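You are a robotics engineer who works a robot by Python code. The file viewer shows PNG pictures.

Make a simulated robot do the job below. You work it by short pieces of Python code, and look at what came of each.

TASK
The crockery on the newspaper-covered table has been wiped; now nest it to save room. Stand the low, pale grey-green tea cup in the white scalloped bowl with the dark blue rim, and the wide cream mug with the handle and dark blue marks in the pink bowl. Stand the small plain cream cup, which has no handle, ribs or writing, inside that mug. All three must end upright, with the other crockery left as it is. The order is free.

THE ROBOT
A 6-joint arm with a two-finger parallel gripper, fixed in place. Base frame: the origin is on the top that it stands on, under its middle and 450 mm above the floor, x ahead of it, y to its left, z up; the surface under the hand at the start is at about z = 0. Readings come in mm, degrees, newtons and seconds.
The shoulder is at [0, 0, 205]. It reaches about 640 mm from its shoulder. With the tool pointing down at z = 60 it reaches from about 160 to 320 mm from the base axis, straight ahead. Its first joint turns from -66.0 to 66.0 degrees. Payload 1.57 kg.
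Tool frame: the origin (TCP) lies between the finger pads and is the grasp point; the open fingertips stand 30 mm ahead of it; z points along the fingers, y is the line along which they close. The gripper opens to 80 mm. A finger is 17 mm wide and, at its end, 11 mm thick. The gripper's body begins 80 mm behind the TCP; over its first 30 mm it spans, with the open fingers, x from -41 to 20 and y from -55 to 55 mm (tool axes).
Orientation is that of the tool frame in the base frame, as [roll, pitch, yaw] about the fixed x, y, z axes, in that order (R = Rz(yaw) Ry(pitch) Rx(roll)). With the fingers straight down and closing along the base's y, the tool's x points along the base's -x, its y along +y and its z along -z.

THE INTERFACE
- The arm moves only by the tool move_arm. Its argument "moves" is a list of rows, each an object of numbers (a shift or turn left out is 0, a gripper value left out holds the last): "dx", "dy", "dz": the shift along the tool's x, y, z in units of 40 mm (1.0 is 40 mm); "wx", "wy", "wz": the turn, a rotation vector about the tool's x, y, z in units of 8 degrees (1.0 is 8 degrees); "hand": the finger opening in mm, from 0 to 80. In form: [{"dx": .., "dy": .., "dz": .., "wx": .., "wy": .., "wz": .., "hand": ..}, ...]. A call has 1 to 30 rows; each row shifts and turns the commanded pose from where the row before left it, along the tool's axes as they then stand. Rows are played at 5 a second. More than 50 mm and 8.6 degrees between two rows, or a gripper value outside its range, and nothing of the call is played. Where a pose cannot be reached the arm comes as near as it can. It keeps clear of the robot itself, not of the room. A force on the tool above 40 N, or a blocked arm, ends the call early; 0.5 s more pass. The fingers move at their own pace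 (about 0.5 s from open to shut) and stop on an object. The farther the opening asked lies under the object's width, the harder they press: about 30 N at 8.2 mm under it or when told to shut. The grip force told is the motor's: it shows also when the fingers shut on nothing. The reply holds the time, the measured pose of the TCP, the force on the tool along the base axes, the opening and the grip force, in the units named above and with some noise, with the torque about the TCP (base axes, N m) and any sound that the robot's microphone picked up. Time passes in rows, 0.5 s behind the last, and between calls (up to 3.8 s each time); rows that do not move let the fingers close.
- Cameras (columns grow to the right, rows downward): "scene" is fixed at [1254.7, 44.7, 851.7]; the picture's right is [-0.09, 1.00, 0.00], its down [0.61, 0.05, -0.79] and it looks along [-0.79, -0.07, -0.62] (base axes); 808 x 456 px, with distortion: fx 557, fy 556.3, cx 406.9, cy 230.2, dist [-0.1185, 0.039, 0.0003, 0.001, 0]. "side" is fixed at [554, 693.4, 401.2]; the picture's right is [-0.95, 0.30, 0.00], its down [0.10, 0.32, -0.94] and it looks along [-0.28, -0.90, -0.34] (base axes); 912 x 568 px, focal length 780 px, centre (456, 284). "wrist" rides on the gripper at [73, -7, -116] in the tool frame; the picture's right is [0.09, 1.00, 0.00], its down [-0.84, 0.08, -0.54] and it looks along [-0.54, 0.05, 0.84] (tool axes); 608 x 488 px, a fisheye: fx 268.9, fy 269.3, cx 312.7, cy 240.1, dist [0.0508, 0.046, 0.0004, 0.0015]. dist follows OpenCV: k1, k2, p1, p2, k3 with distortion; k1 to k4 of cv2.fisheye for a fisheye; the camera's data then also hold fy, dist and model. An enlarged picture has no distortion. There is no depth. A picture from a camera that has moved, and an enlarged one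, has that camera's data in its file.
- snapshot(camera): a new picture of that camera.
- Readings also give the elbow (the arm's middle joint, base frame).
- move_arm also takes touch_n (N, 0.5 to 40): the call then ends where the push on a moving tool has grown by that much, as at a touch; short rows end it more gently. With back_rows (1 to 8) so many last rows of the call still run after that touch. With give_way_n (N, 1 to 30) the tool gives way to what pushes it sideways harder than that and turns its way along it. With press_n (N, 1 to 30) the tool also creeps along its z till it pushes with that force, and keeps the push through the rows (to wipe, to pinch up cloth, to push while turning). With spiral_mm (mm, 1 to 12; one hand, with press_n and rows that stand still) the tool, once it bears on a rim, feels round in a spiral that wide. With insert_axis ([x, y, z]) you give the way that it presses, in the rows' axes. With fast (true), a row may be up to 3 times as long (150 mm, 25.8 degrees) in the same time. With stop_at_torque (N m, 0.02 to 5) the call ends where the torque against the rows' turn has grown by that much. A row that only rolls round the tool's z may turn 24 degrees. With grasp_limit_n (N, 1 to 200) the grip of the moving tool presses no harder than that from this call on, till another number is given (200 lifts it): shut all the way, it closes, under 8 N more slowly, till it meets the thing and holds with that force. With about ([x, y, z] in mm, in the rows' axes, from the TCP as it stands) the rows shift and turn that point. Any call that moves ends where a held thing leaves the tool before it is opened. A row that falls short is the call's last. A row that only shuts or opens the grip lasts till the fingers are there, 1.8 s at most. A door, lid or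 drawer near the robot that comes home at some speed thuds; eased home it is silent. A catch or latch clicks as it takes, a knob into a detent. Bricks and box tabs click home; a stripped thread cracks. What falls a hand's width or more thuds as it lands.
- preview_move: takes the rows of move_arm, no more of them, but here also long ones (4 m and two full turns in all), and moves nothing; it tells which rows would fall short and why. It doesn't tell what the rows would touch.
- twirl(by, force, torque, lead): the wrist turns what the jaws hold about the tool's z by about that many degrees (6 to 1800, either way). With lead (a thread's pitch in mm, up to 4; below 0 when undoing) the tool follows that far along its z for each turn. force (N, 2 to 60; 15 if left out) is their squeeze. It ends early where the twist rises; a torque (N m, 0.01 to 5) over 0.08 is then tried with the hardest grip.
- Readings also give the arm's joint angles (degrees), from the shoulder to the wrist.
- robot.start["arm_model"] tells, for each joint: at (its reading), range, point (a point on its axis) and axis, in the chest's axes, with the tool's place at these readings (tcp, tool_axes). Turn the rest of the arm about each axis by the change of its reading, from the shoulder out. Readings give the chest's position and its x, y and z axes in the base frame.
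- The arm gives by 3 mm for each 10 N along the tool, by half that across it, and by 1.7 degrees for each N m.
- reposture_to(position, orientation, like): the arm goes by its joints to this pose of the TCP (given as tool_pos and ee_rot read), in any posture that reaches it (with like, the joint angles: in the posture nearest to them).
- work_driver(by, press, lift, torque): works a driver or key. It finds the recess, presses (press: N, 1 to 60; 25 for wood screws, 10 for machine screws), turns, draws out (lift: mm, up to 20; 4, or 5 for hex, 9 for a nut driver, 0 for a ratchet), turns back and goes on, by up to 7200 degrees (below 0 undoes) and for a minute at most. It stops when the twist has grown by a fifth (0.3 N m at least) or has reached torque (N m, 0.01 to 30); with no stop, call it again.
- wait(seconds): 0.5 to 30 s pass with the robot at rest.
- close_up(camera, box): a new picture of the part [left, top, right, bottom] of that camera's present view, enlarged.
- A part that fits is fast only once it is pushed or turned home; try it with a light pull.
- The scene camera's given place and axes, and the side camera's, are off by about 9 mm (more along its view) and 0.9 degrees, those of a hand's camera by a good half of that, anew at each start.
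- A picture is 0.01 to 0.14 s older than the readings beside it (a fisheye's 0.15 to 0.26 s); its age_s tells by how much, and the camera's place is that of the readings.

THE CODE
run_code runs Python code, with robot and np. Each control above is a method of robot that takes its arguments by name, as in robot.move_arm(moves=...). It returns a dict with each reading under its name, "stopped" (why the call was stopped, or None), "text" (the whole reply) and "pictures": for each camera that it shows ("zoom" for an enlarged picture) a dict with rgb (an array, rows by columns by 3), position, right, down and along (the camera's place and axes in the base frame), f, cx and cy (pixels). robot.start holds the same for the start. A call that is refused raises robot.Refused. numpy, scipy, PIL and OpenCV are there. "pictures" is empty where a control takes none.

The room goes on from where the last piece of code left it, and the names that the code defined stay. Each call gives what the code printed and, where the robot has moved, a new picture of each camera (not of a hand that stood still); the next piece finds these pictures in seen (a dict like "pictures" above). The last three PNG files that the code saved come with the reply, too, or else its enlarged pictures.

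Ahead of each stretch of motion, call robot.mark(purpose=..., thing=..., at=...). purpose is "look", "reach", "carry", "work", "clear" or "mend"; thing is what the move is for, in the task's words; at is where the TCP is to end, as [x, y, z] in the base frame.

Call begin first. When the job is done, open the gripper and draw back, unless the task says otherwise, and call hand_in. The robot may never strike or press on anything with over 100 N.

Request:
begin()

```text
The code runs in /workdir/runs/start0.
time_s: 0.0
tool_pos: [193.4, 123.6, 251.7]
ee_rot: [179.9, 0.1, 179.9]
wrist_force: [1.0, 0.0, 0.6]
ft_torque: [-0.02, 0.01, 0.01]
width: 79.8
grasp_force: 0.0
joint angles: [-42.5, 2.7, 0.0, 84.1, 0.0, 93.2, 42.5]
elbow: [26.3, 23.0, 427.1]
chest position: [0.5, -0.7, 205.5]
chest axes: [[1.0, 0.0004, 0.0], [-0.0004, 1.0, 0.0], [0.0, 0.0, 1.0]]
at 0 s; pictures: scene, wrist, side
```

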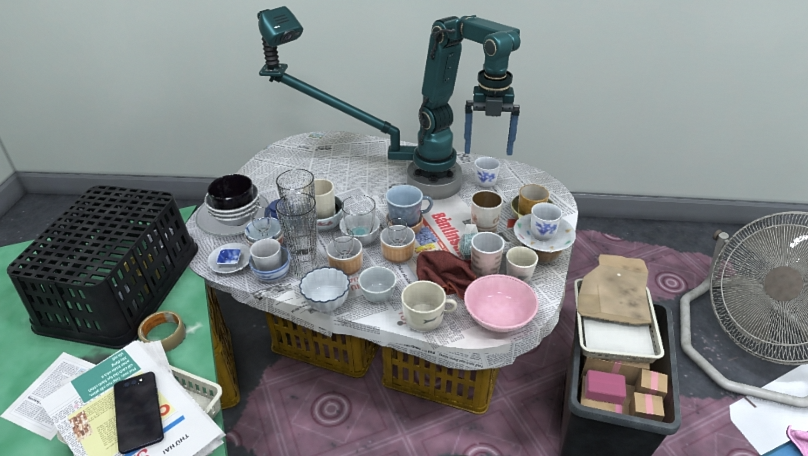

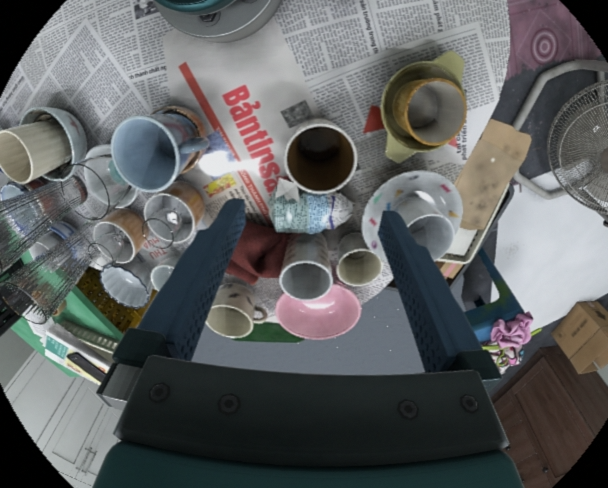

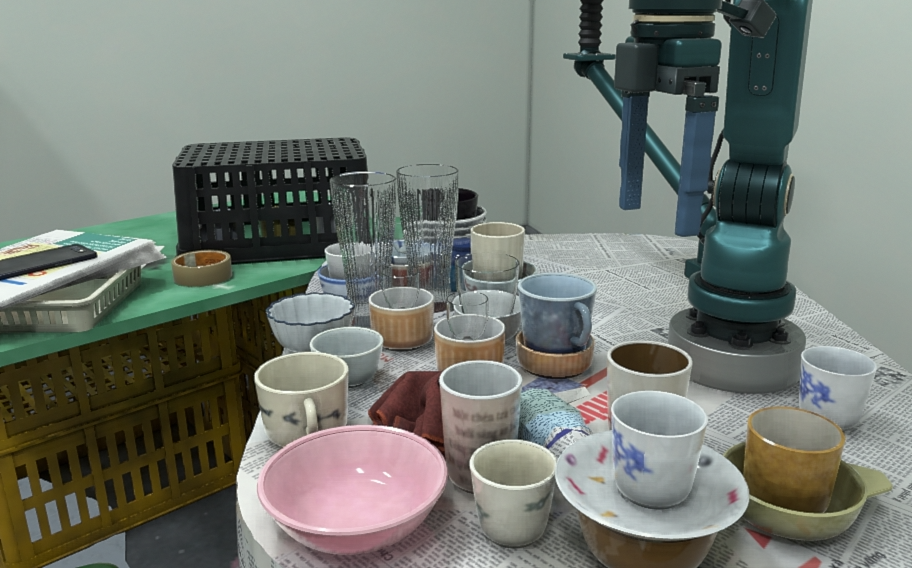

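```python
import json
from PIL import Image
print(robot.start.keys())
print(robot.start['arm_model'])
for k,v in robot.start['pictures'].items():
    print(k,{a:(b if a!='rgb' else b.shape) for a,b in v.items()})
Z={}
def cu(cam,box,name):
    r=robot.close_up(camera=cam,box=box)
    p=r['pictures']['zoom']; Z[name]=p
    Image.fromarray(p['rgb']).save(name+'.png')
    print(name,{a:(b if a!='rgb' else b.shape) for a,b in p.items()})
    return p
cu('scene',[280,220,580,360],'s1')
cu('scene',[190,150,420,320],'s2')
cu('scene',[400,145,590,300],'s3')
```

```text
dict_keys(['stopped', 'text', 'time_s', 'tool_pos', 'ee_rot', 'wrist_force', 'ft_torque', 'width', 'grasp_force', 'joint angles', 'elbow', 'chest position', 'chest axes', 'pictures', 'arm_model'])
{'at': [-42.49, 2.67, 0.0, 84.13, 0.0, 93.2, 42.47], 'range': [[-64.0, 64.0], [-84.0, 118.0], [0.0, 0.0], [2.0, 147.0], [-164.0, 164.0], [-115.0, 115.0], [-172.0, 172.0]], 'point': [[0.0, 0.0, -105.0], [0.0, 0.0, 0.0], [2.3, 2.1, 68.0], [25.1, 23.0, 225.5], [69.6, 63.8, 252.4], [193.6, 122.6, 259.7], [193.7, 122.6, 200.7]], 'axis': [[0.0, 0.0, -1.0], [-0.6754, 0.7374, 0.0], [0.0, 0.0, 0.0], [-0.6754, 0.7374, 0.0], [0.7363, 0.6744, 0.056], [-0.6754, 0.7374, 0.0], [0.0001, 0.0001, -1.0]], 'slides': [False, False, False, False, False, False, False], 'tcp': [193.7, 122.6, 45.7], 'tool_axes': [[-1.0, -0.0004, -0.0001], [-0.0004, 1.0, 0.0001], [0.0001, 0.0001, -1.0]]}
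scene {'position': array([1254.7,   44.7,  851.7]), 'right': array([-0.0857,  0.9963,  0.    ]), 'down': array([ 0.613 ,  0.0527, -0.7883]), 'along': array([-0.7854, -0.0675, -0.6153]), 'f': 557.0, 'cx': 406.9, 'cy': 230.2, 'fy': 556.3, 'dist': array([-0.1185,  0.039 ,  0.0003,  0.001 ,  0.    ]), 'model': 'radial', 'age_s': 0.048, 'rgb': (456, 808, 3)}
wrist {'position': array([120.7, 115.1, 367.1]), 'right': array([-0.0913,  0.9958,  0.0014]), 'down': array([0.8368, 0.076 , 0.5423]), 'along': array([ 0.5399,  0.0507, -0.8402]), 'f': 268.9, 'cx': 312.7, 'cy': 240.1, 'fy': 269.3, 'dist': array([0.0508, 0.046 , 0.0004, 0.0015]), 'model': 'fisheye', 'age_s': 0.181, 'rgb': (488, 608, 3)}
side {'position': array([554. , 693.4, 401.2]), 'right': array([-0.9538,  0.3004,  0.    ]), 'down': array([ 0.1019,  0.3236, -0.9407]), 'along': array([-0.2826, -0.8972, -0.3393]), 'f': 780.3, 'cx': 456.0, 'cy': 284.0, 'age_s': 0.046, 'rgb': (568, 912, 3)}
s1 {'position': array([1254.7,   44.7,  851.7]), 'right': array([-0.0857,  0.9963,  0.    ]), 'down': array([ 0.613 ,  0.0527, -0.7883]), 'along': array([-0.7854, -0.0675, -0.6153]), 'f': 1477.6, 'cx': 341.1, 'cy': 66.0, 'age_s': 0.048, 'rgb': (455, 808, 3)}
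s2 {'position': array([1254.7,   44.7,  851.7]), 'right': array([-0.0857,  0.9963,  0.    ]), 'down': array([ 0.613 ,  0.0527, -0.7883]), 'along': array([-0.7854, -0.0675, -0.6153]), 'f': 1458.0, 'cx': 677.1, 'cy': 214.8, 'age_s': 0.048, 'rgb': (455, 808, 3)}
s3 {'position': array([1254.7,   44.7,  851.7]), 'right': array([-0.0857,  0.9963,  0.    ]), 'down': array([ 0.613 ,  0.0527, -0.7883]), 'along': array([-0.7854, -0.0675, -0.6153]), 'f': 1610.9, 'cx': 145.3, 'cy': 250.3, 'age_s': 0.048, 'rgb': (455, 808, 3)}
at 0 s; pictures: s1.png, s2.png, s3.png
```

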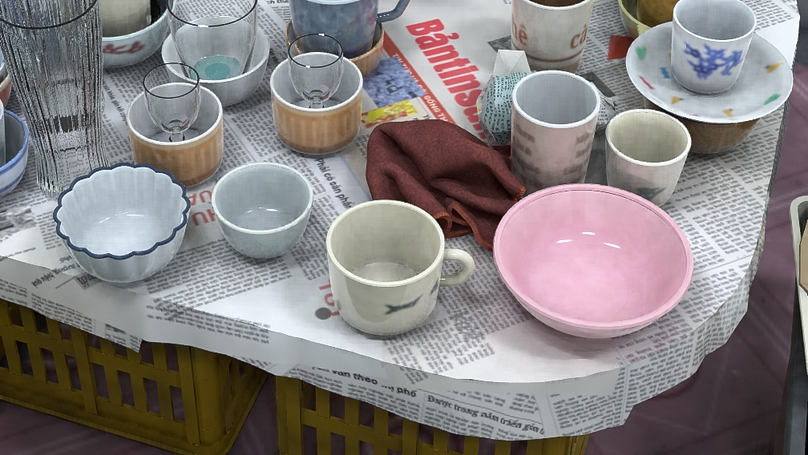

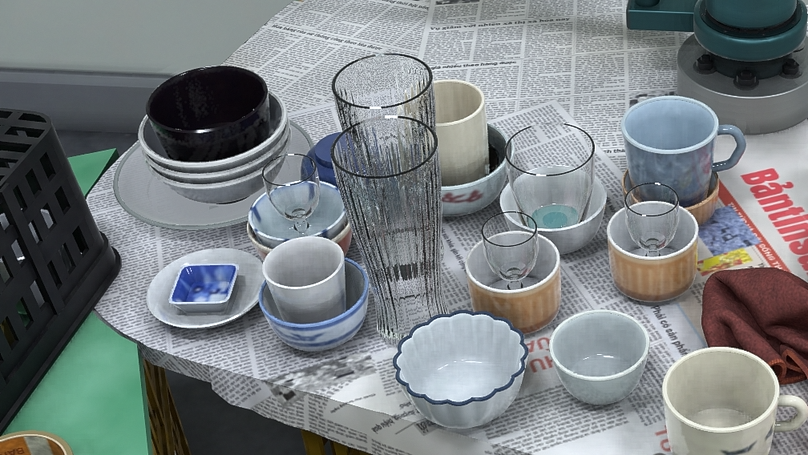

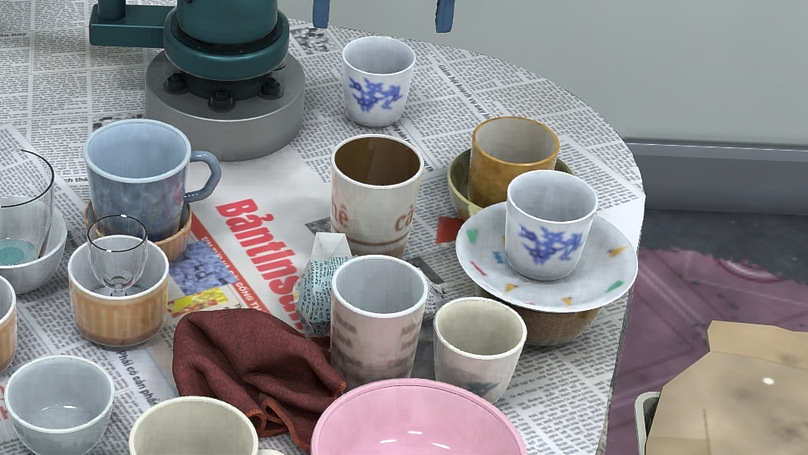

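```python
cu('side',[440,410,590,560],'d1')
cu('scene',[485,230,560,290],'d2')
cu('side',[300,200,560,320],'d3')
```

```text
d1 {'position': array([554. , 693.4, 401.2]), 'right': array([-0.9538,  0.3004,  0.    ]), 'down': array([ 0.1019,  0.3236, -0.9407]), 'along': array([-0.2826, -0.8972, -0.3393]), 'f': 2954.7, 'cx': 232.6, 'cy': -477.1, 'age_s': 0.046, 'rgb': (568, 912, 3)}
d2 {'position': array([1254.7,   44.7,  851.7]), 'right': array([-0.0857,  0.9963,  0.    ]), 'down': array([ 0.613 ,  0.0527, -0.7883]), 'along': array([-0.7854, -0.0675, -0.6153]), 'f': 4186.0, 'cx': -470.7, 'cy': 1.2, 'age_s': 0.048, 'rgb': (455, 808, 3)}
d3 {'position': array([554. , 693.4, 401.2]), 'right': array([-0.9538,  0.3004,  0.    ]), 'down': array([ 0.1019,  0.3236, -0.9407]), 'along': array([-0.2826, -0.8972, -0.3393]), 'f': 2737.0, 'cx': 547.2, 'cy': 368.2, 'age_s': 0.046, 'rgb': (568, 912, 3)}
at 0 s; pictures: d1.png, d2.png, d3.png
```

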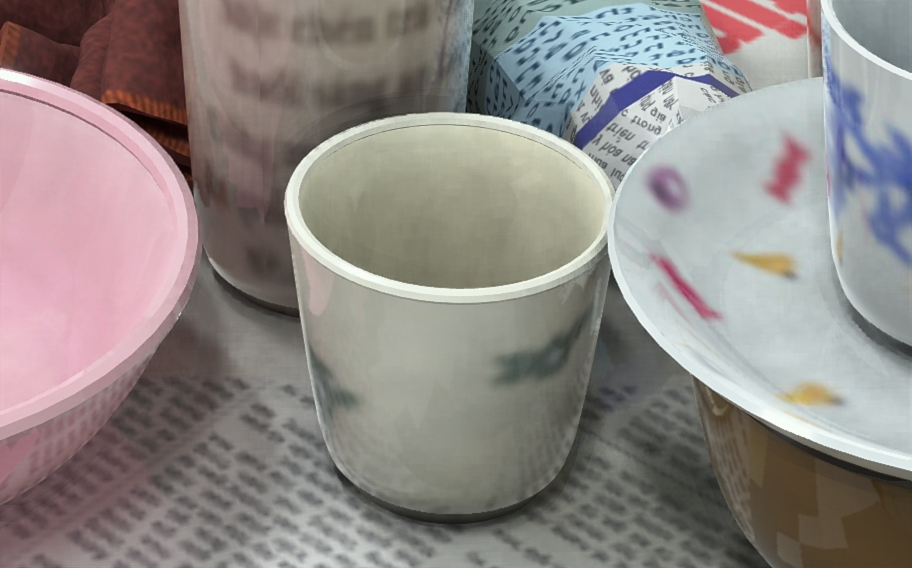

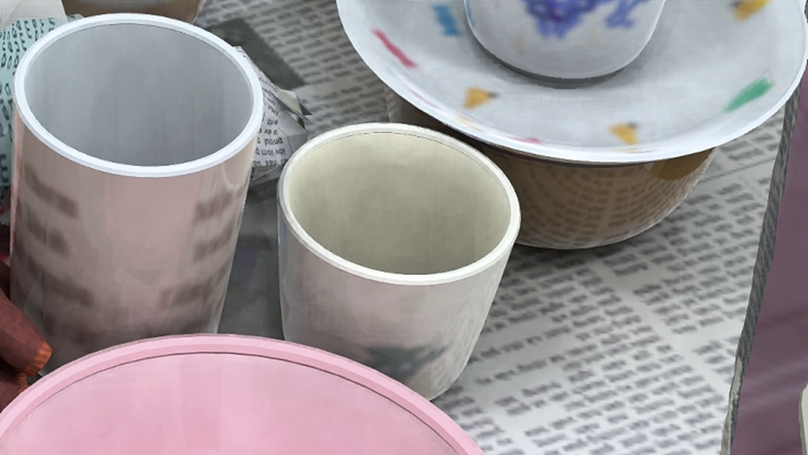

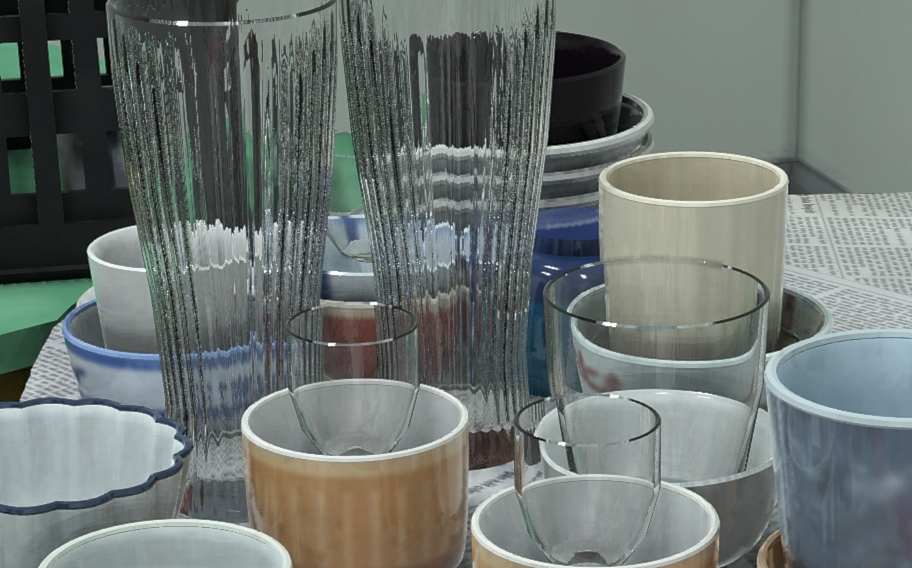

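```python
cu('scene',[230,225,305,290],'d4')
cu('scene',[285,165,360,235],'d5')
cu('side',[230,270,470,470],'d6')
```

```text
d4 {'position': array([1254.7,   44.7,  851.7]), 'right': array([-0.0857,  0.9963,  0.    ]), 'down': array([ 0.613 ,  0.0527, -0.7883]), 'along': array([-0.7854, -0.0675, -0.6153]), 'f': 3846.0, 'cx': 1376.9, 'cy': 36.3, 'age_s': 0.048, 'rgb': (455, 808, 3)}
d5 {'position': array([1254.7,   44.7,  851.7]), 'right': array([-0.0857,  0.9963,  0.    ]), 'down': array([ 0.613 ,  0.0527, -0.7883]), 'along': array([-0.7854, -0.0675, -0.6153]), 'f': 3592.5, 'cx': 951.8, 'cy': 424.0, 'age_s': 0.048, 'rgb': (455, 808, 3)}
d6 {'position': array([554. , 693.4, 401.2]), 'right': array([-0.9538,  0.3004,  0.    ]), 'down': array([ 0.1019,  0.3236, -0.9407]), 'along': array([-0.2826, -0.8972, -0.3393]), 'f': 2216.0, 'cx': 757.0, 'cy': 39.8, 'age_s': 0.046, 'rgb': (568, 912, 3)}
at 0 s; pictures: d4.png, d5.png, d6.png
```

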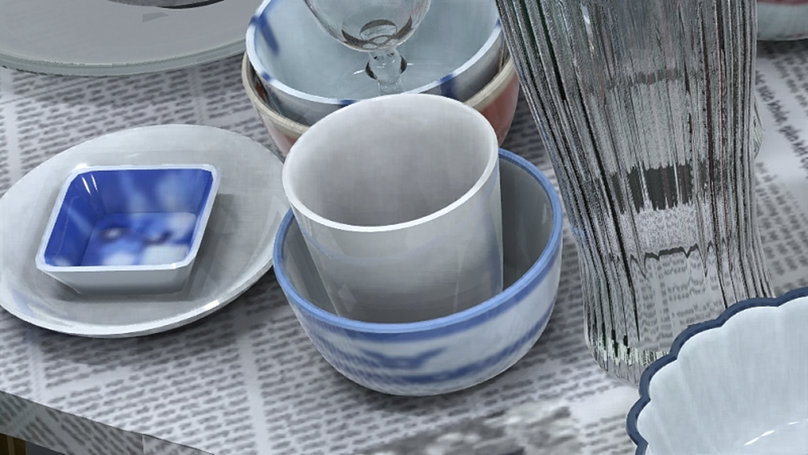

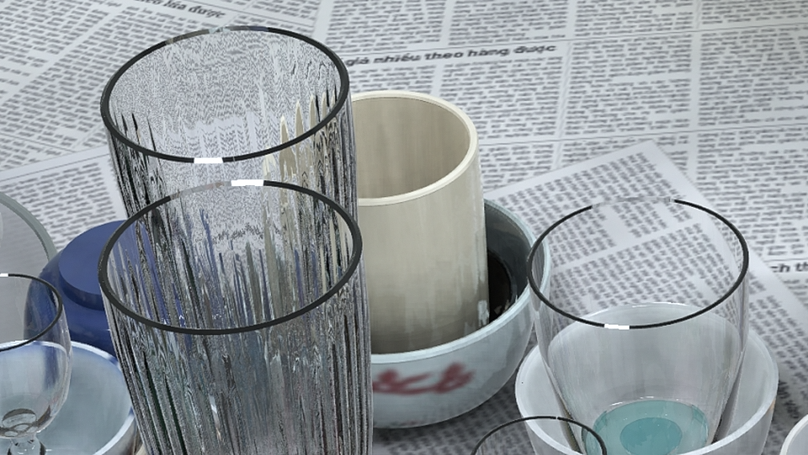

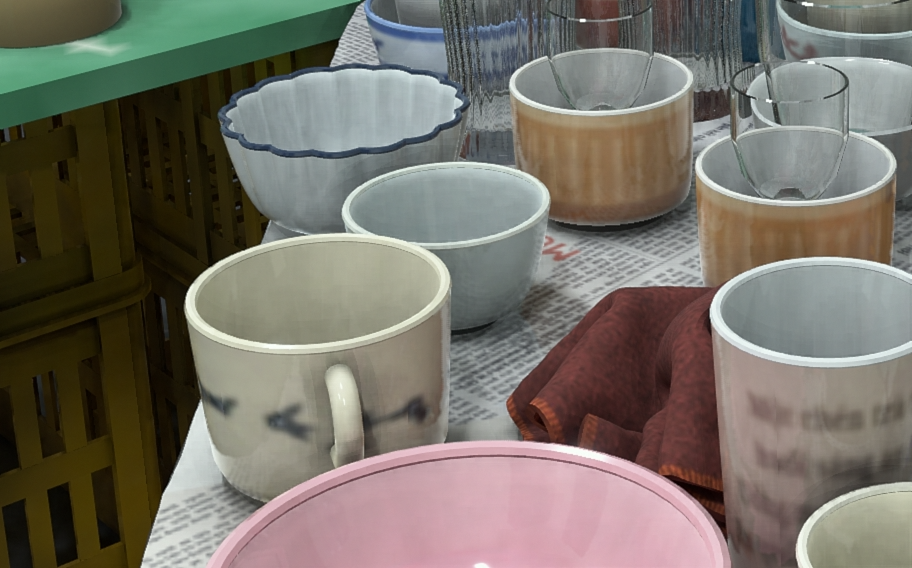

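```python
cu('side',[455,212,545,287],'d7')
cu('wrist',[0,95,110,205],'d8')
cu('wrist',[190,190,420,360],'d9')
```

```text
d7 {'position': array([554. , 693.4, 401.2]), 'right': array([-0.9538,  0.3004,  0.    ]), 'down': array([ 0.1019,  0.3236, -0.9407]), 'along': array([-0.2826, -0.8972, -0.3393]), 'f': 5909.3, 'cx': 122.8, 'cy': 545.3, 'age_s': 0.046, 'rgb': (568, 912, 3)}
d8 {'position': array([120.7, 115.1, 367.1]), 'right': array([-0.0913,  0.9958,  0.0014]), 'down': array([0.8368, 0.076 , 0.5423]), 'along': array([ 0.5399,  0.0507, -0.8402]), 'f': 305.5, 'cx': 654.9, 'cy': 654.9, 'age_s': 0.181, 'rgb': (608, 608, 3)}
d9 {'position': array([120.7, 115.1, 367.1]), 'right': array([-0.0913,  0.9958,  0.0014]), 'down': array([0.8368, 0.076 , 0.5423]), 'along': array([ 0.5399,  0.0507, -0.8402]), 'f': 637.7, 'cx': 326.3, 'cy': 208.1, 'age_s': 0.181, 'rgb': (608, 608, 3)}
at 0 s; pictures: d7.png, d8.png, d9.png
```

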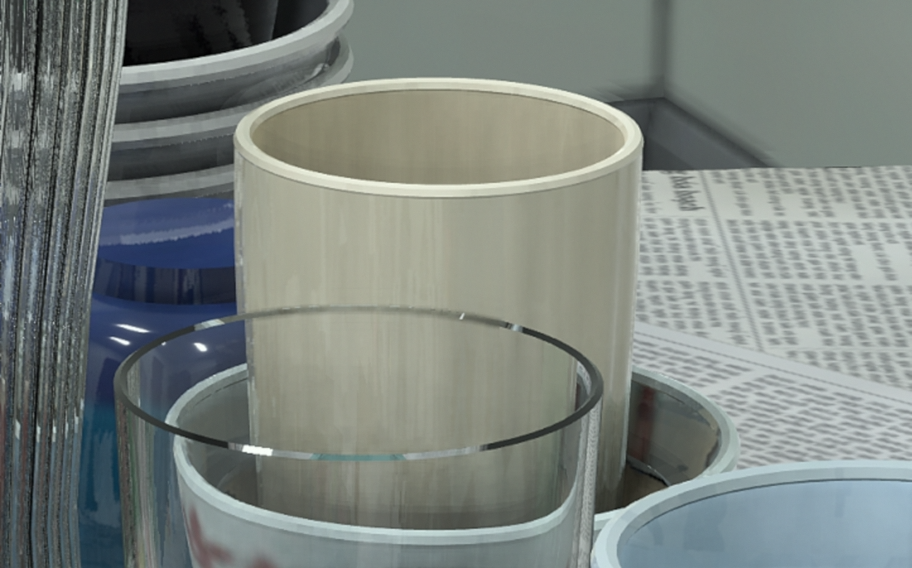

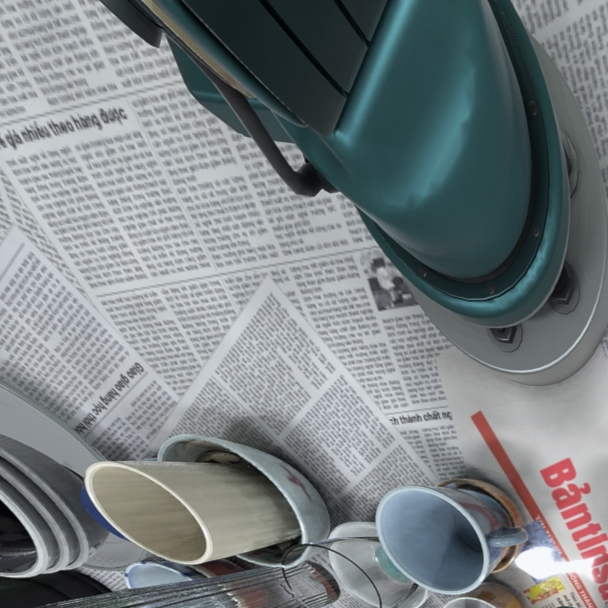

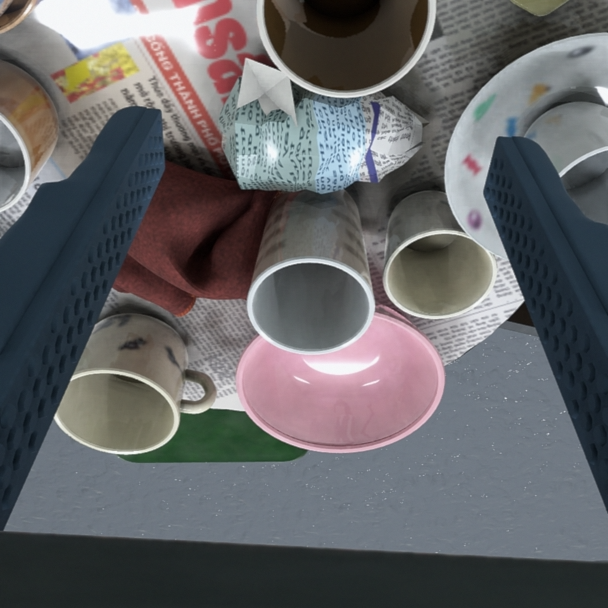

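```python
cu('scene',[292,258,408,323],'m1')
cu('scene',[392,266,548,346],'m2')
cu('side',[255,280,395,400],'m3')
```

```text
m1 {'position': array([1254.7,   44.7,  851.7]), 'right': array([-0.0857,  0.9963,  0.    ]), 'down': array([ 0.613 ,  0.0527, -0.7883]), 'along': array([-0.7854, -0.0675, -0.6153]), 'f': 3845.3, 'cx': 800.0, 'cy': -191.9, 'age_s': 0.048, 'rgb': (455, 808, 3)}
m2 {'position': array([1254.7,   44.7,  851.7]), 'right': array([-0.0857,  0.9963,  0.    ]), 'down': array([ 0.613 ,  0.0527, -0.7883]), 'along': array([-0.7854, -0.0675, -0.6153]), 'f': 2852.4, 'cx': 76.8, 'cy': -164.5, 'age_s': 0.048, 'rgb': (455, 808, 3)}
m3 {'position': array([554. , 693.4, 401.2]), 'right': array([-0.9538,  0.3004,  0.    ]), 'down': array([ 0.1019,  0.3236, -0.9407]), 'along': array([-0.2826, -0.8972, -0.3393]), 'f': 3693.3, 'cx': 1076.1, 'cy': 18.9, 'age_s': 0.046, 'rgb': (568, 912, 3)}
at 0 s; pictures: m1.png, m2.png, m3.png
```

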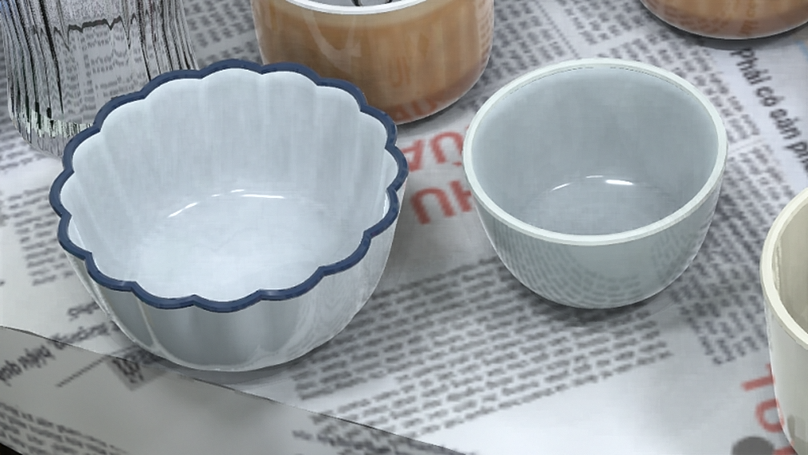

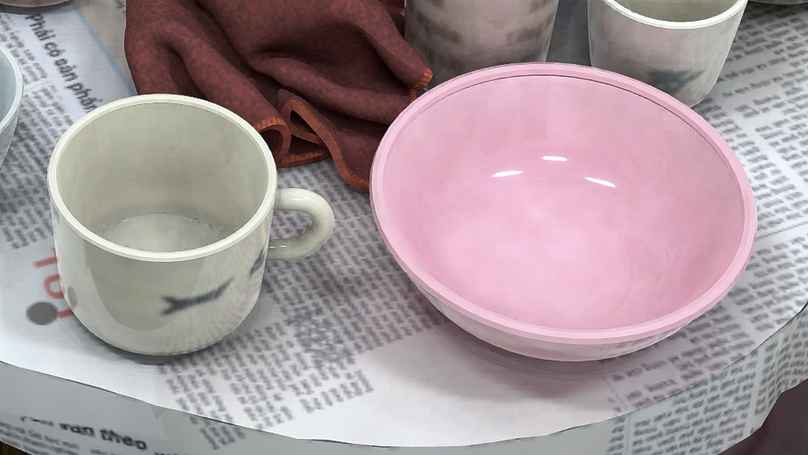

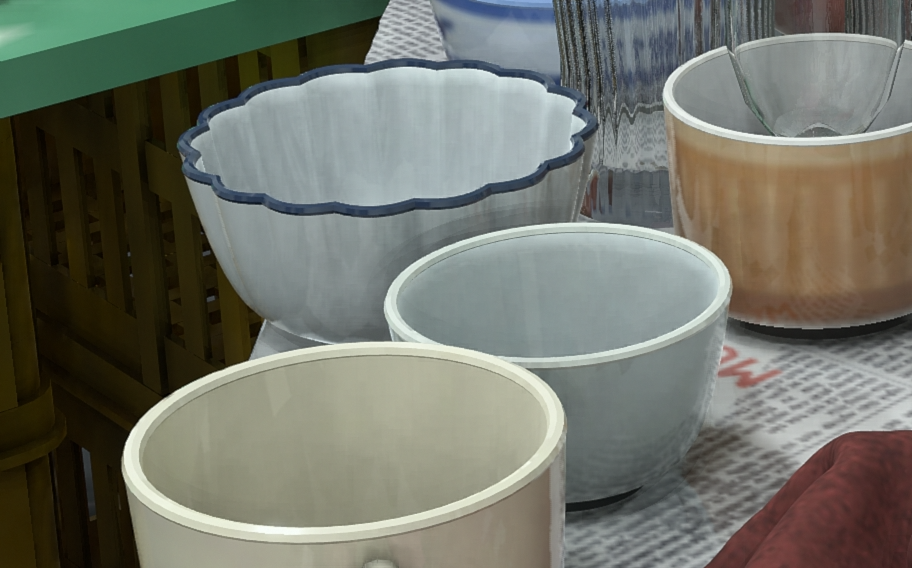

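```python
cu('side',[235,340,375,455],'m4')
cu('side',[245,410,475,568],'m5')
cu('side',[420,345,760,568],'m6')
```

```text
m4 {'position': array([554. , 693.4, 401.2]), 'right': array([-0.9538,  0.3004,  0.    ]), 'down': array([ 0.1019,  0.3236, -0.9407]), 'along': array([-0.2826, -0.8972, -0.3393]), 'f': 3853.9, 'cx': 1201.8, 'cy': -276.6, 'age_s': 0.046, 'rgb': (568, 912, 3)}
m5 {'position': array([554. , 693.4, 401.2]), 'right': array([-0.9538,  0.3004,  0.    ]), 'down': array([ 0.1019,  0.3236, -0.9407]), 'along': array([-0.2826, -0.8972, -0.3393]), 'f': 2805.1, 'cx': 801.1, 'cy': -453.0, 'age_s': 0.046, 'rgb': (568, 912, 3)}
m6 {'position': array([554. , 693.4, 401.2]), 'right': array([-0.9538,  0.3004,  0.    ]), 'down': array([ 0.1019,  0.3236, -0.9407]), 'along': array([-0.2826, -0.8972, -0.3393]), 'f': 1987.4, 'cx': 114.7, 'cy': -155.4, 'age_s': 0.046, 'rgb': (568, 912, 3)}
at 0 s; pictures: m4.png, m5.png, m6.png
```

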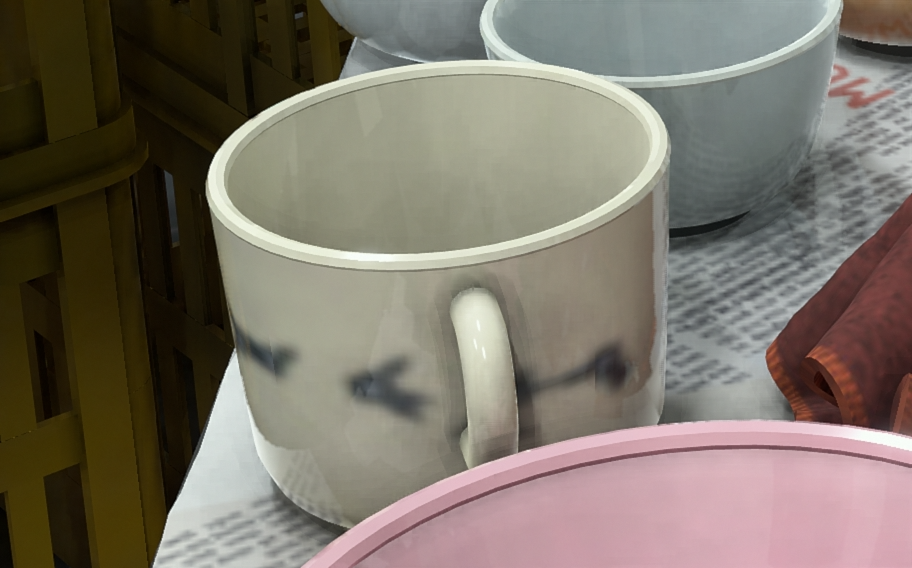

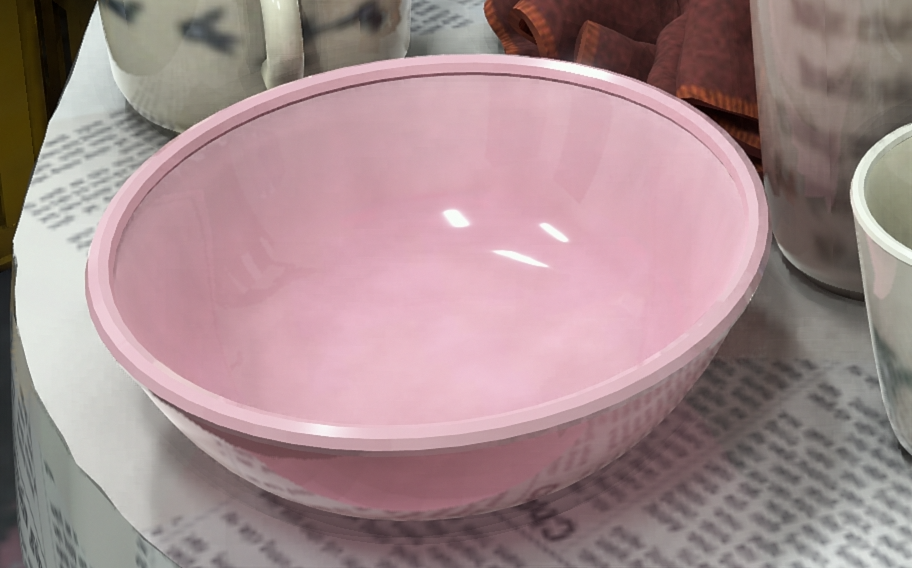

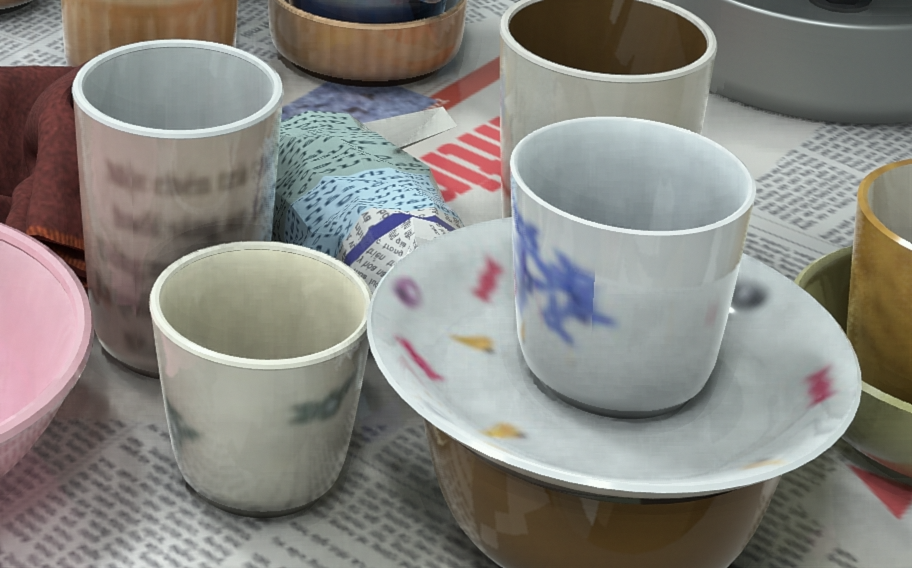

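```python
import cv2
from scipy.optimize import least_squares
from scipy.spatial.transform import Rotation as Rot
from scipy.ndimage import map_coordinates, gaussian_filter
def Rc(c): return np.array([c['right'],c['down'],c['along']],float)
def proj(P,c):
    P=np.atleast_2d(P).astype(float); q=(P-c['position'])@Rc(c).T
    m=c.get('model'); fy=c.get('fy',c['f'])
    if m=='fisheye':
        r=np.hypot(q[:,0],q[:,1]); th=np.arctan2(r,q[:,2]); k=c['dist']
        td=th*(1+k[0]*th**2+k[1]*th**4+k[2]*th**6+k[3]*th**8)
        x=q[:,0]/np.maximum(r,1e-9)*td; y=q[:,1]/np.maximum(r,1e-9)*td
    else:
        x=q[:,0]/q[:,2]; y=q[:,1]/q[:,2]
        if m=='radial':
            k1,k2,p1,p2,k3=c['dist']; r2=x*x+y*y; s=1+k1*r2+k2*r2**2+k3*r2**3
            x,y=x*s+2*p1*x*y+p2*(r2+2*x*x), y*s+p1*(r2+2*y*y)+2*p2*x*y
    return np.c_[c['f']*x+c['cx'],fy*y+c['cy']]
def ray(uv,c):
    uv=np.atleast_2d(uv).astype(float); m=c.get('model'); fy=c.get('fy',c['f'])
    K=np.array([[c['f'],0,c['cx']],[0,fy,c['cy']],[0,0,1]])
    if m=='fisheye': n=cv2.fisheye.undistortPoints(uv[:,None],K,np.array(c['dist'],float))[:,0]
    elif m=='radial': n=cv2.undistortPoints(uv[:,None],K,np.array(c['dist'],float))[:,0]
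    else: n=(uv-[c['cx'],c['cy']])/[c['f'],fy]
    d=np.c_[n,np.ones(len(n))]@Rc(c); return d/np.linalg.norm(d,axis=1)[:,None]
def onz(uv,c,z):
    d=ray(uv,c); t=(z-c['position'][2])/d[:,2]; return c['position']+d*t[:,None]
def circ(p,n=360):
    a=np.linspace(0,2*np.pi,n,endpoint=False); return np.c_[p[0]+p[3]*np.cos(a),p[1]+p[3]*np.sin(a),np.full(n,p[2])]
def cres(p,pts,c):
    q=proj(circ(p,240),c); pts=np.array(pts,float)
    t=np.roll(q,-1,0)-np.roll(q,1,0); t/=np.linalg.norm(t,axis=1)[:,None]; n=np.c_[t[:,1],-t[:,0]]
    i=np.argmin(((pts[:,None]-q[None])**2).sum(2),1)
    dist=np.linalg.norm(np.array(p[:3])-c['position'])
    return ((pts-q[i])*n[i]).sum(1)*dist/c['f']   # mm
OBS={
'tea':{'m1':[(463,150),(480,106),(530,70),(595,58),(660,68),(710,102),(728,150),(712,196),(660,233),(585,246),(520,231),(476,195)],
       'm3':[(384,305),(400,273),(470,237),(570,223),(660,230),(715,254),(732,285),(715,317),(650,352),(560,367)]},
'scal':{'m1':[(49,195),(62,155),(105,100),(165,72),(235,58),(295,63),(350,83),(393,118),(408,165),(399,210),(360,258),(295,296),(225,312),(160,308),(100,283),(60,243)],
       'm3':[(177,148),(205,108),(260,82),(340,64),(410,58),(480,60),(545,76),(585,97),(598,122),(580,155),(525,187),(450,208),(370,217),(300,215),(230,201),(188,177)]},
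'mug':{'m2':[(47,175),(60,137),(100,106),(160,94),(215,104),(260,135),(277,180),(262,224),(215,255),(160,262),(100,248),(60,215)],
       'm4':[(206,188),(225,143),(300,94),(390,68),(480,60),(570,67),(640,97),(670,145),(650,193),(570,238),(480,262),(390,270),(300,259),(230,227)]},
'pink':{'m2':[(370,185),(385,135),(440,85),(540,62),(620,74),(700,115),(745,170),(757,220),(740,275),(680,325),(590,345),(500,333),(430,292),(385,240)],
       'm5':[(86,280),(105,212),(180,133),(300,80),(450,55),(580,63),(690,103),(750,160),(769,220),(750,298),(680,368),(560,425),(450,446),(340,450),(230,430),(130,375)]},
'cream':{'d2':[(277,192),(292,155),(330,131),(385,123),(440,133),(495,165),(521,215),(505,255),(460,280),(410,284),(350,271),(298,236)],
       'd1':[(285,205),(300,163),(360,125),(440,112),(520,121),(585,153),(612,195),(595,252),(530,291),(450,303),(370,290),(305,252)]},
'tall':{'d2':[(14,90),(35,42),(80,18),(125,13),(180,23),(240,58),(264,110),(245,150),(200,173),(150,177),(90,166),(35,132)],
       'm6':[(72,90),(90,61),(130,45),(180,39),(230,45),(270,65),(283,90),(265,118),(220,135),(175,138),(125,131),(85,111)]},
'bluecup':{'s3':[(507,195),(520,177),(550,169),(580,177),(599,200),(585,218),(555,224),(522,215)],
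       'm6':[(510,165),(530,135),(580,119),(630,117),(690,131),(735,158),(756,192),(735,222),(680,235),(620,232),(560,215),(520,188)]},
}
FIT={}
for k,o in OBS.items():
    n0=list(o)[0]; P=onz(o[n0],Z[n0],50); p0=[*P.mean(0),35]
    s=least_squares(lambda p:np.concatenate([cres(p,pts,Z[n]) for n,pts in o.items()]),p0)
    FIT[k]=s.x; print(k,s.x.round(1),'rms',np.sqrt((s.fun**2).mean()).round(2))
```

```text
tea [421.4 -87.   58.1  41.4] rms 5.81
scal [ 446.5 -193.    59.    55. ] rms 6.19
mug [483.2  13.8  76.2  46.1] rms 6.03
pink [465.6 168.9  58.6  75.1] rms 6.71
cream [348.2 215.6  76.   35.8] rms 7.44
tall [345.7 139.2 109.3  37.4] rms 6.76
bluecup [259.8 270.7 131.7  36.6] rms 7.61
at 0 s; pictures: none, as the robot has not moved
```

```python
cu('scene',[395,145,475,205],'b1')
cu('scene',[450,85,535,165],'b2')
cu('side',[650,280,830,400],'b3')
```

```text
b1 {'position': array([1254.7,   44.7,  851.7]), 'right': array([-0.0857,  0.9963,  0.    ]), 'down': array([ 0.613 ,  0.0527, -0.7883]), 'along': array([-0.7854, -0.0675, -0.6153]), 'f': 4192.1, 'cx': 191.5, 'cy': 644.9, 'age_s': 0.048, 'rgb': (455, 808, 3)}
b2 {'position': array([1254.7,   44.7,  851.7]), 'right': array([-0.0857,  0.9963,  0.    ]), 'down': array([ 0.613 ,  0.0527, -0.7883]), 'along': array([-0.7854, -0.0675, -0.6153]), 'f': 3092.4, 'cx': -76.5, 'cy': 818.4, 'age_s': 0.048, 'rgb': (455, 808, 3)}
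b3 {'position': array([554. , 693.4, 401.2]), 'right': array([-0.9538,  0.3004,  0.    ]), 'down': array([ 0.1019,  0.3236, -0.9407]), 'along': array([-0.2826, -0.8972, -0.3393]), 'f': 3693.3, 'cx': -888.3, 'cy': 18.9, 'age_s': 0.046, 'rgb': (568, 912, 3)}
at 0 s; pictures: b1.png, b2.png, b3.png
```

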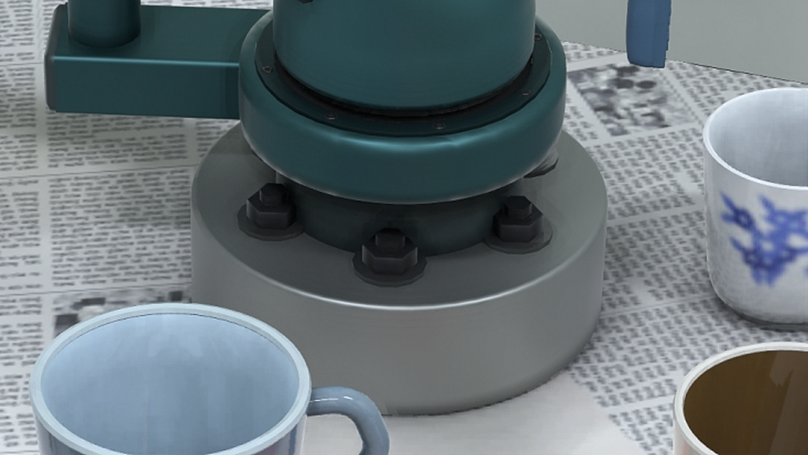

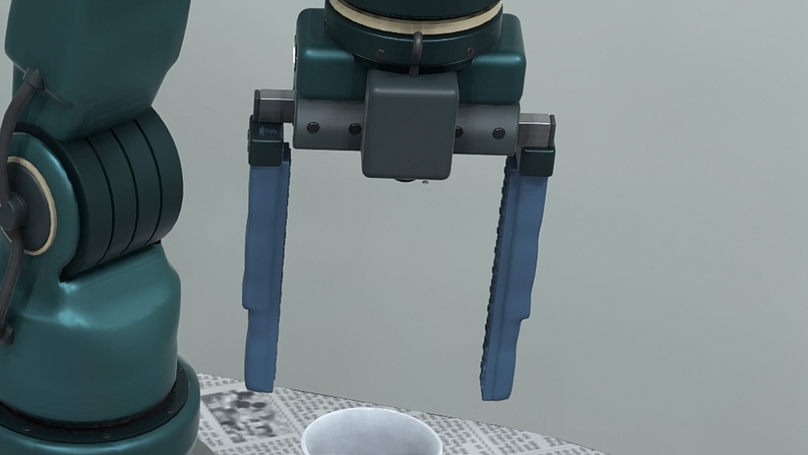

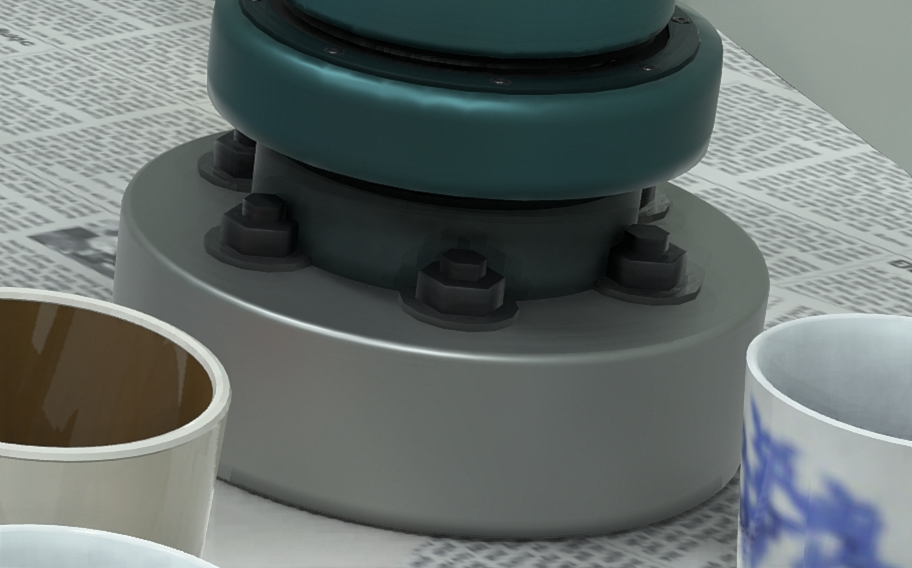

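```python
cu('side',[590,60,750,245],'b4')
cu('wrist',[255,220,395,345],'b5')
cu('wrist',[270,60,480,270],'b6')
```

```text
b4 {'position': array([554. , 693.4, 401.2]), 'right': array([-0.9538,  0.3004,  0.    ]), 'down': array([ 0.1019,  0.3236, -0.9407]), 'along': array([-0.2826, -0.8972, -0.3393]), 'f': 2395.7, 'cx': -201.0, 'cy': 687.7, 'age_s': 0.046, 'rgb': (568, 912, 3)}
b5 {'position': array([120.7, 115.1, 367.1]), 'right': array([-0.0913,  0.9958,  0.0014]), 'down': array([0.8368, 0.076 , 0.5423]), 'along': array([ 0.5399,  0.0507, -0.8402]), 'f': 1095.7, 'cx': 248.5, 'cy': 117.0, 'age_s': 0.181, 'rgb': (608, 608, 3)}
b6 {'position': array([120.7, 115.1, 367.1]), 'right': array([-0.0913,  0.9958,  0.0014]), 'down': array([0.8368, 0.076 , 0.5423]), 'along': array([ 0.5399,  0.0507, -0.8402]), 'f': 624.8, 'cx': 113.7, 'cy': 530.2, 'age_s': 0.181, 'rgb': (608, 608, 3)}
at 0 s; pictures: b4.png, b5.png, b6.png
```

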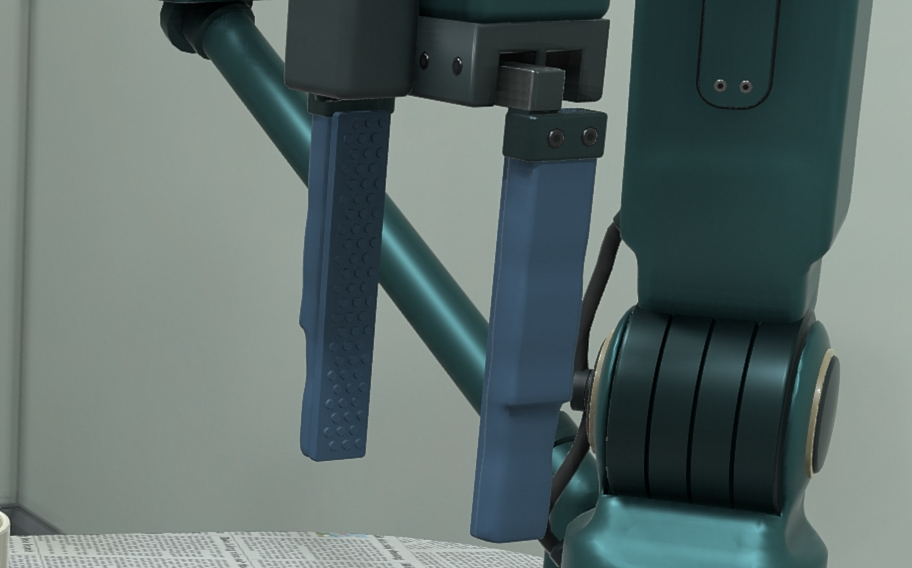

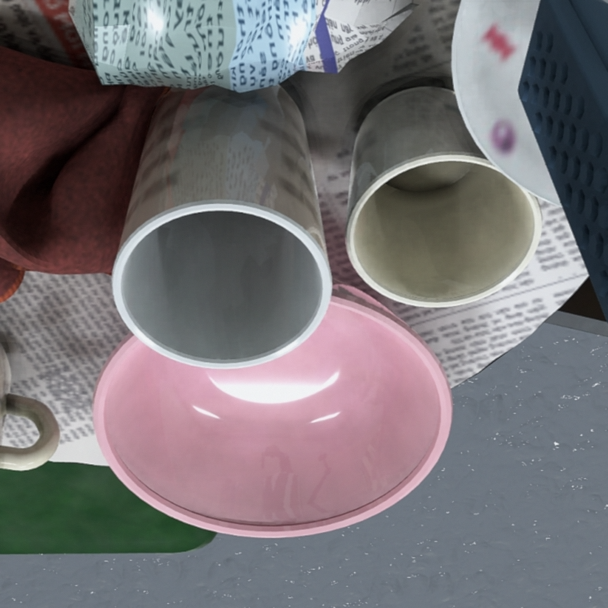

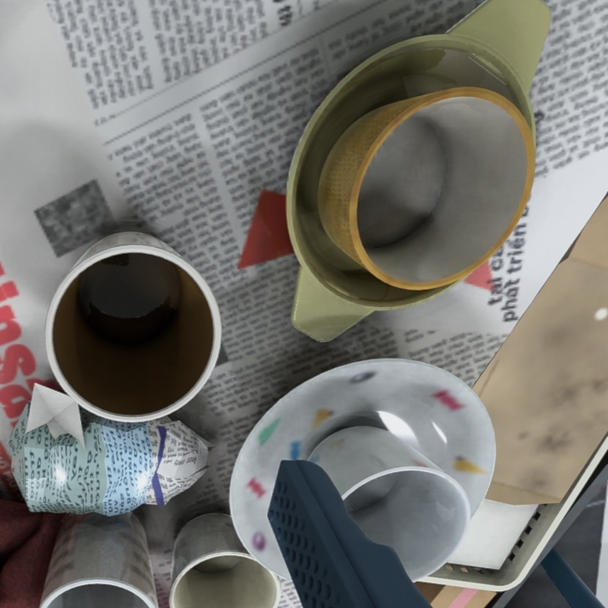

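```python
CAMOF={n:('scene' if abs(p['position'][0]-1254.7)<1 else 'side' if abs(p['position'][0]-554)<1 else 'wrist') for n,p in Z.items()}
OBS['pink']['b5']=[(93,412),(105,365),(125,342),(380,313),(430,350),(452,405),(435,465),(380,510),(280,538),(190,523),(120,472)]
OBS['tall']['b5']=[(112,283),(130,236),(170,208),(220,200),(270,209),(315,243),(332,287),(315,332),(270,361),(222,368),(170,356),(128,326)]
OBS['cream']['b5']=[(346,235),(360,194),(395,165),(445,154),(480,159),(542,222),(528,262),(490,294),(435,307),(385,295),(355,268)]
OBS['mug']['d9']=[(75,375),(110,370),(150,378),(175,398),(181,417),(165,443),(125,454),(85,447),(60,425)]
OBS['cafe']={'b6':[(46,330),(60,283),(95,252),(135,245),(180,258),(212,293),(221,335),(208,380),(175,411),(135,421),(90,410),(58,376)],
 's3':[(331,160),(345,141),(378,133),(408,142),(424,163),(410,183),(378,191),(345,182)],
 'b3':[(5,287),(80,296),(160,322),(210,355),(231,395),(210,430),(150,455),(80,462),(5,456)],
 'm6':[(499,28),(510,6),(700,17),(717,47),(700,69),(660,80),(610,81),(550,69),(512,48)]}
OBS['yellow']={'b6':[(351,215),(360,165),(395,115),(440,90),(480,87),(520,110),(536,160),(525,215),(490,262),(440,288),(400,286),(365,257)],
 's3':[(471,137),(485,120),(515,115),(545,124),(560,145),(545,163),(515,168),(485,158)]}
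OBS['ribbed']={'d7':[(234,138),(260,108),(330,86),(420,77),(520,82),(600,101),(643,137),(610,172),(530,191),(440,197),(340,189),(265,167)],
 'd5':[(355,92),(390,89),(440,100),(470,120),(480,147),(465,178),(425,199),(365,206)],
 'd8':[(84,480),(98,461),(135,465),(180,490),(207,525),(212,548),(195,565),(155,556),(115,530),(92,502)]}
OBS['bluemug']={'b1':[(30,385),(50,345),(100,315),(170,303),(240,311),(290,340),(311,385),(295,425),(45,425)],
 's2':[(622,124),(635,104),(670,96),(703,103),(719,126),(705,147),(670,155),(637,146)],
 'd8':[(375,515),(385,492),(415,484),(455,497),(485,530),(494,560),(480,587),(450,593),(410,577),(383,545)],
 'd3':[(765,372),(790,345),(850,331),(905,329),(790,402),(850,421),(905,426)]}
OBS['bluecup']['b6']=[(345,492),(370,473),(405,466),(445,476),(466,497),(471,520),(460,552),(435,574)]
OBS['orange1']={'d6':[(510,82),(530,62),(600,47),(660,52),(694,77),(675,101),(610,116),(545,109)],
 's2':[(466,263),(480,242),(545,240),(560,260),(548,282),(515,293),(480,284)]}
PTS=[('b4',(315,461),(201.9,83.7,221.7)),('b4',(365,457),(184.9,83.7,221.7)),('b4',(482,542),(201.9,174.5,221.7)),('b4',(545,538),(184.9,174.5,221.7)),
     ('b2',(246,390),(201.9,72.7,221.7)),('b2',(273,392),(201.9,83.7,221.7)),('b2',(482,400),(201.9,163.5,221.7)),('b2',(509,400),(201.9,174.5,221.7))]
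BASE={'bot':{'b1':[(390,415),(440,414),(500,401),(550,380),(590,340)],'b3':[(220,480),(300,509),(400,530),(500,538),(600,533),(680,513),(735,475)]},
      'top':{'b1':[(192,190),(260,279),(330,303),(400,310),(470,303),(540,279),(607,205)],'b3':[(120,215),(160,268),(240,308),(330,336),(420,355),(520,362),(620,358),(700,343),(769,285)]}}
def adj(c,d):
    c=dict(c); R=Rot.from_rotvec(np.radians(d[3:])).as_matrix()
    c['position']=c['position']+d[:3]
    for k in('right','down','along'): c[k]=R@c[k]
    return c
names=list(OBS)
for k in names:
    if k not in FIT:
        o=OBS[k]; n0=list(o)[0]; P=onz(o[n0],Z[n0],80)
        FIT[k]=least_squares(lambda p:np.concatenate([cres(p,pts,Z[n]) for n,pts in o.items()]),[*P.mean(0),35]).x
def unpack(x):
    D={'scene':x[0:6],'side':x[6:12],'wrist':x[12:18]}
    return D,x[18:20],{k:x[20+4*i:24+4*i] for i,k in enumerate(names)}
def res(x,split=False):
    D,b,F=unpack(x); C={n:adj(Z[n],D[CAMOF[n]]) for n in Z}; out={}
    for k in names:
        for n,pts in OBS[k].items(): out[k,n]=cres(F[k],pts,C[n])/(1.0 if k=='scal' else 0.5)
    for n,pts in BASE['bot'].items(): out['bot',n]=cres([0,0,0,b[0]],pts,C[n])/0.8
    for n,pts in BASE['top'].items(): out['top',n]=cres([0,0,b[1],b[0]],pts,C[n])/1.0
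    out['pts']=np.concatenate([(proj(P,C[n])[0]-uv)*np.linalg.norm(P-C[n]['position'])/C[n]['f']/1.2 for n,uv,P in PTS])
    out['prior']=np.r_[D['scene'][:3]/7,D['scene'][3:]/.6,D['side'][:3]/7,D['side'][3:]/.6,D['wrist'][:3]/3.5,D['wrist'][3:]/.35]
    return out if split else np.concatenate(list(out.values()))
x0=np.r_[np.zeros(18),70,40,np.concatenate([FIT[k] for k in names])]
s=least_squares(res,x0,loss='soft_l1',f_scale=2)
D,b,F=unpack(s.x)
for k,v in D.items(): print(k,v.round(2))
print(b)
for k,v in F.items(): print(k,v.round(1))
for k,v in res(s.x,True).items(): print(k,np.sqrt((v**2).mean()).round(2),end='; ')
print(res(s.x,True)['pts'].round(1))
```

```text
scene [-6.12 -0.56  2.85  0.01 -1.22  0.37]
side [-10.93  -9.36   1.59   0.46  -0.5    0.27]
wrist [-1.87 -1.98 -5.03  0.39  0.2   0.23]
[73.91733879 44.03266413]
tea [429.  -94.6  46.9  40. ]
scal [ 454.  -200.7   48.6   53. ]
mug [487.9   5.4  66.9  44. ]
pink [467.3 159.2  48.6  74.3]
cream [350.7 205.8  64.3  33.9]
tall [351.4 129.6  99.3  34.9]
bluecup [261.7 258.7 121.5  33.7]
cafe [192.4 131.   95.5  37.3]
yellow [128.4 249.1  78.   36.4]
ribbed [ 192.6 -264.8  104.3   37. ]
bluemug [195.2 -60.7  96.1  44.4]
orange1 [ 347.5 -177.8   56.7   39.2]
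('tea', 'm1') 0.69; ('tea', 'm3') 0.4; ('scal', 'm1') 0.47; ('scal', 'm3') 0.45; ('mug', 'm2') 0.58; ('mug', 'm4') 0.46; ('mug', 'd9') 1.68; ('pink', 'm2') 1.1; ('pink', 'm5') 0.65; ('pink', 'b5') 1.76; ('cream', 'd2') 0.43; ('cream', 'd1') 1.11; ('cream', 'b5') 0.95; ('tall', 'd2') 0.99; ('tall', 'm6') 0.42; ('tall', 'b5') 0.89; ('bluecup', 's3') 1.91; ('bluecup', 'm6') 0.95; ('bluecup', 'b6') 2.24; ('cafe', 'b6') 1.02; ('cafe', 's3') 2.1; ('cafe', 'b3') 0.44; ('cafe', 'm6') 0.65; ('yellow', 'b6') 2.07; ('yellow', 's3') 2.08; ('ribbed', 'd7') 0.79; ('ribbed', 'd5') 1.5; ('ribbed', 'd8') 4.14; ('bluemug', 'b1') 1.24; ('bluemug', 's2') 1.65; ('bluemug', 'd8') 2.53; ('bluemug', 'd3') 0.73; ('orange1', 'd6') 0.86; ('orange1', 's2') 1.86; ('bot', 'b1') 0.38; ('bot', 'b3') 0.44; ('top', 'b1') 0.84; ('top', 'b3') 0.49; pts 0.62; prior 0.94; [-0.3 -0.6  0.2 -0.8  1.1  0.9 -0.1  0.4  0.2  0.4  0.6  0.2 -0.1  0.8
  0.4  1.2]
at 0 s; pictures: none, as the robot has not moved
```

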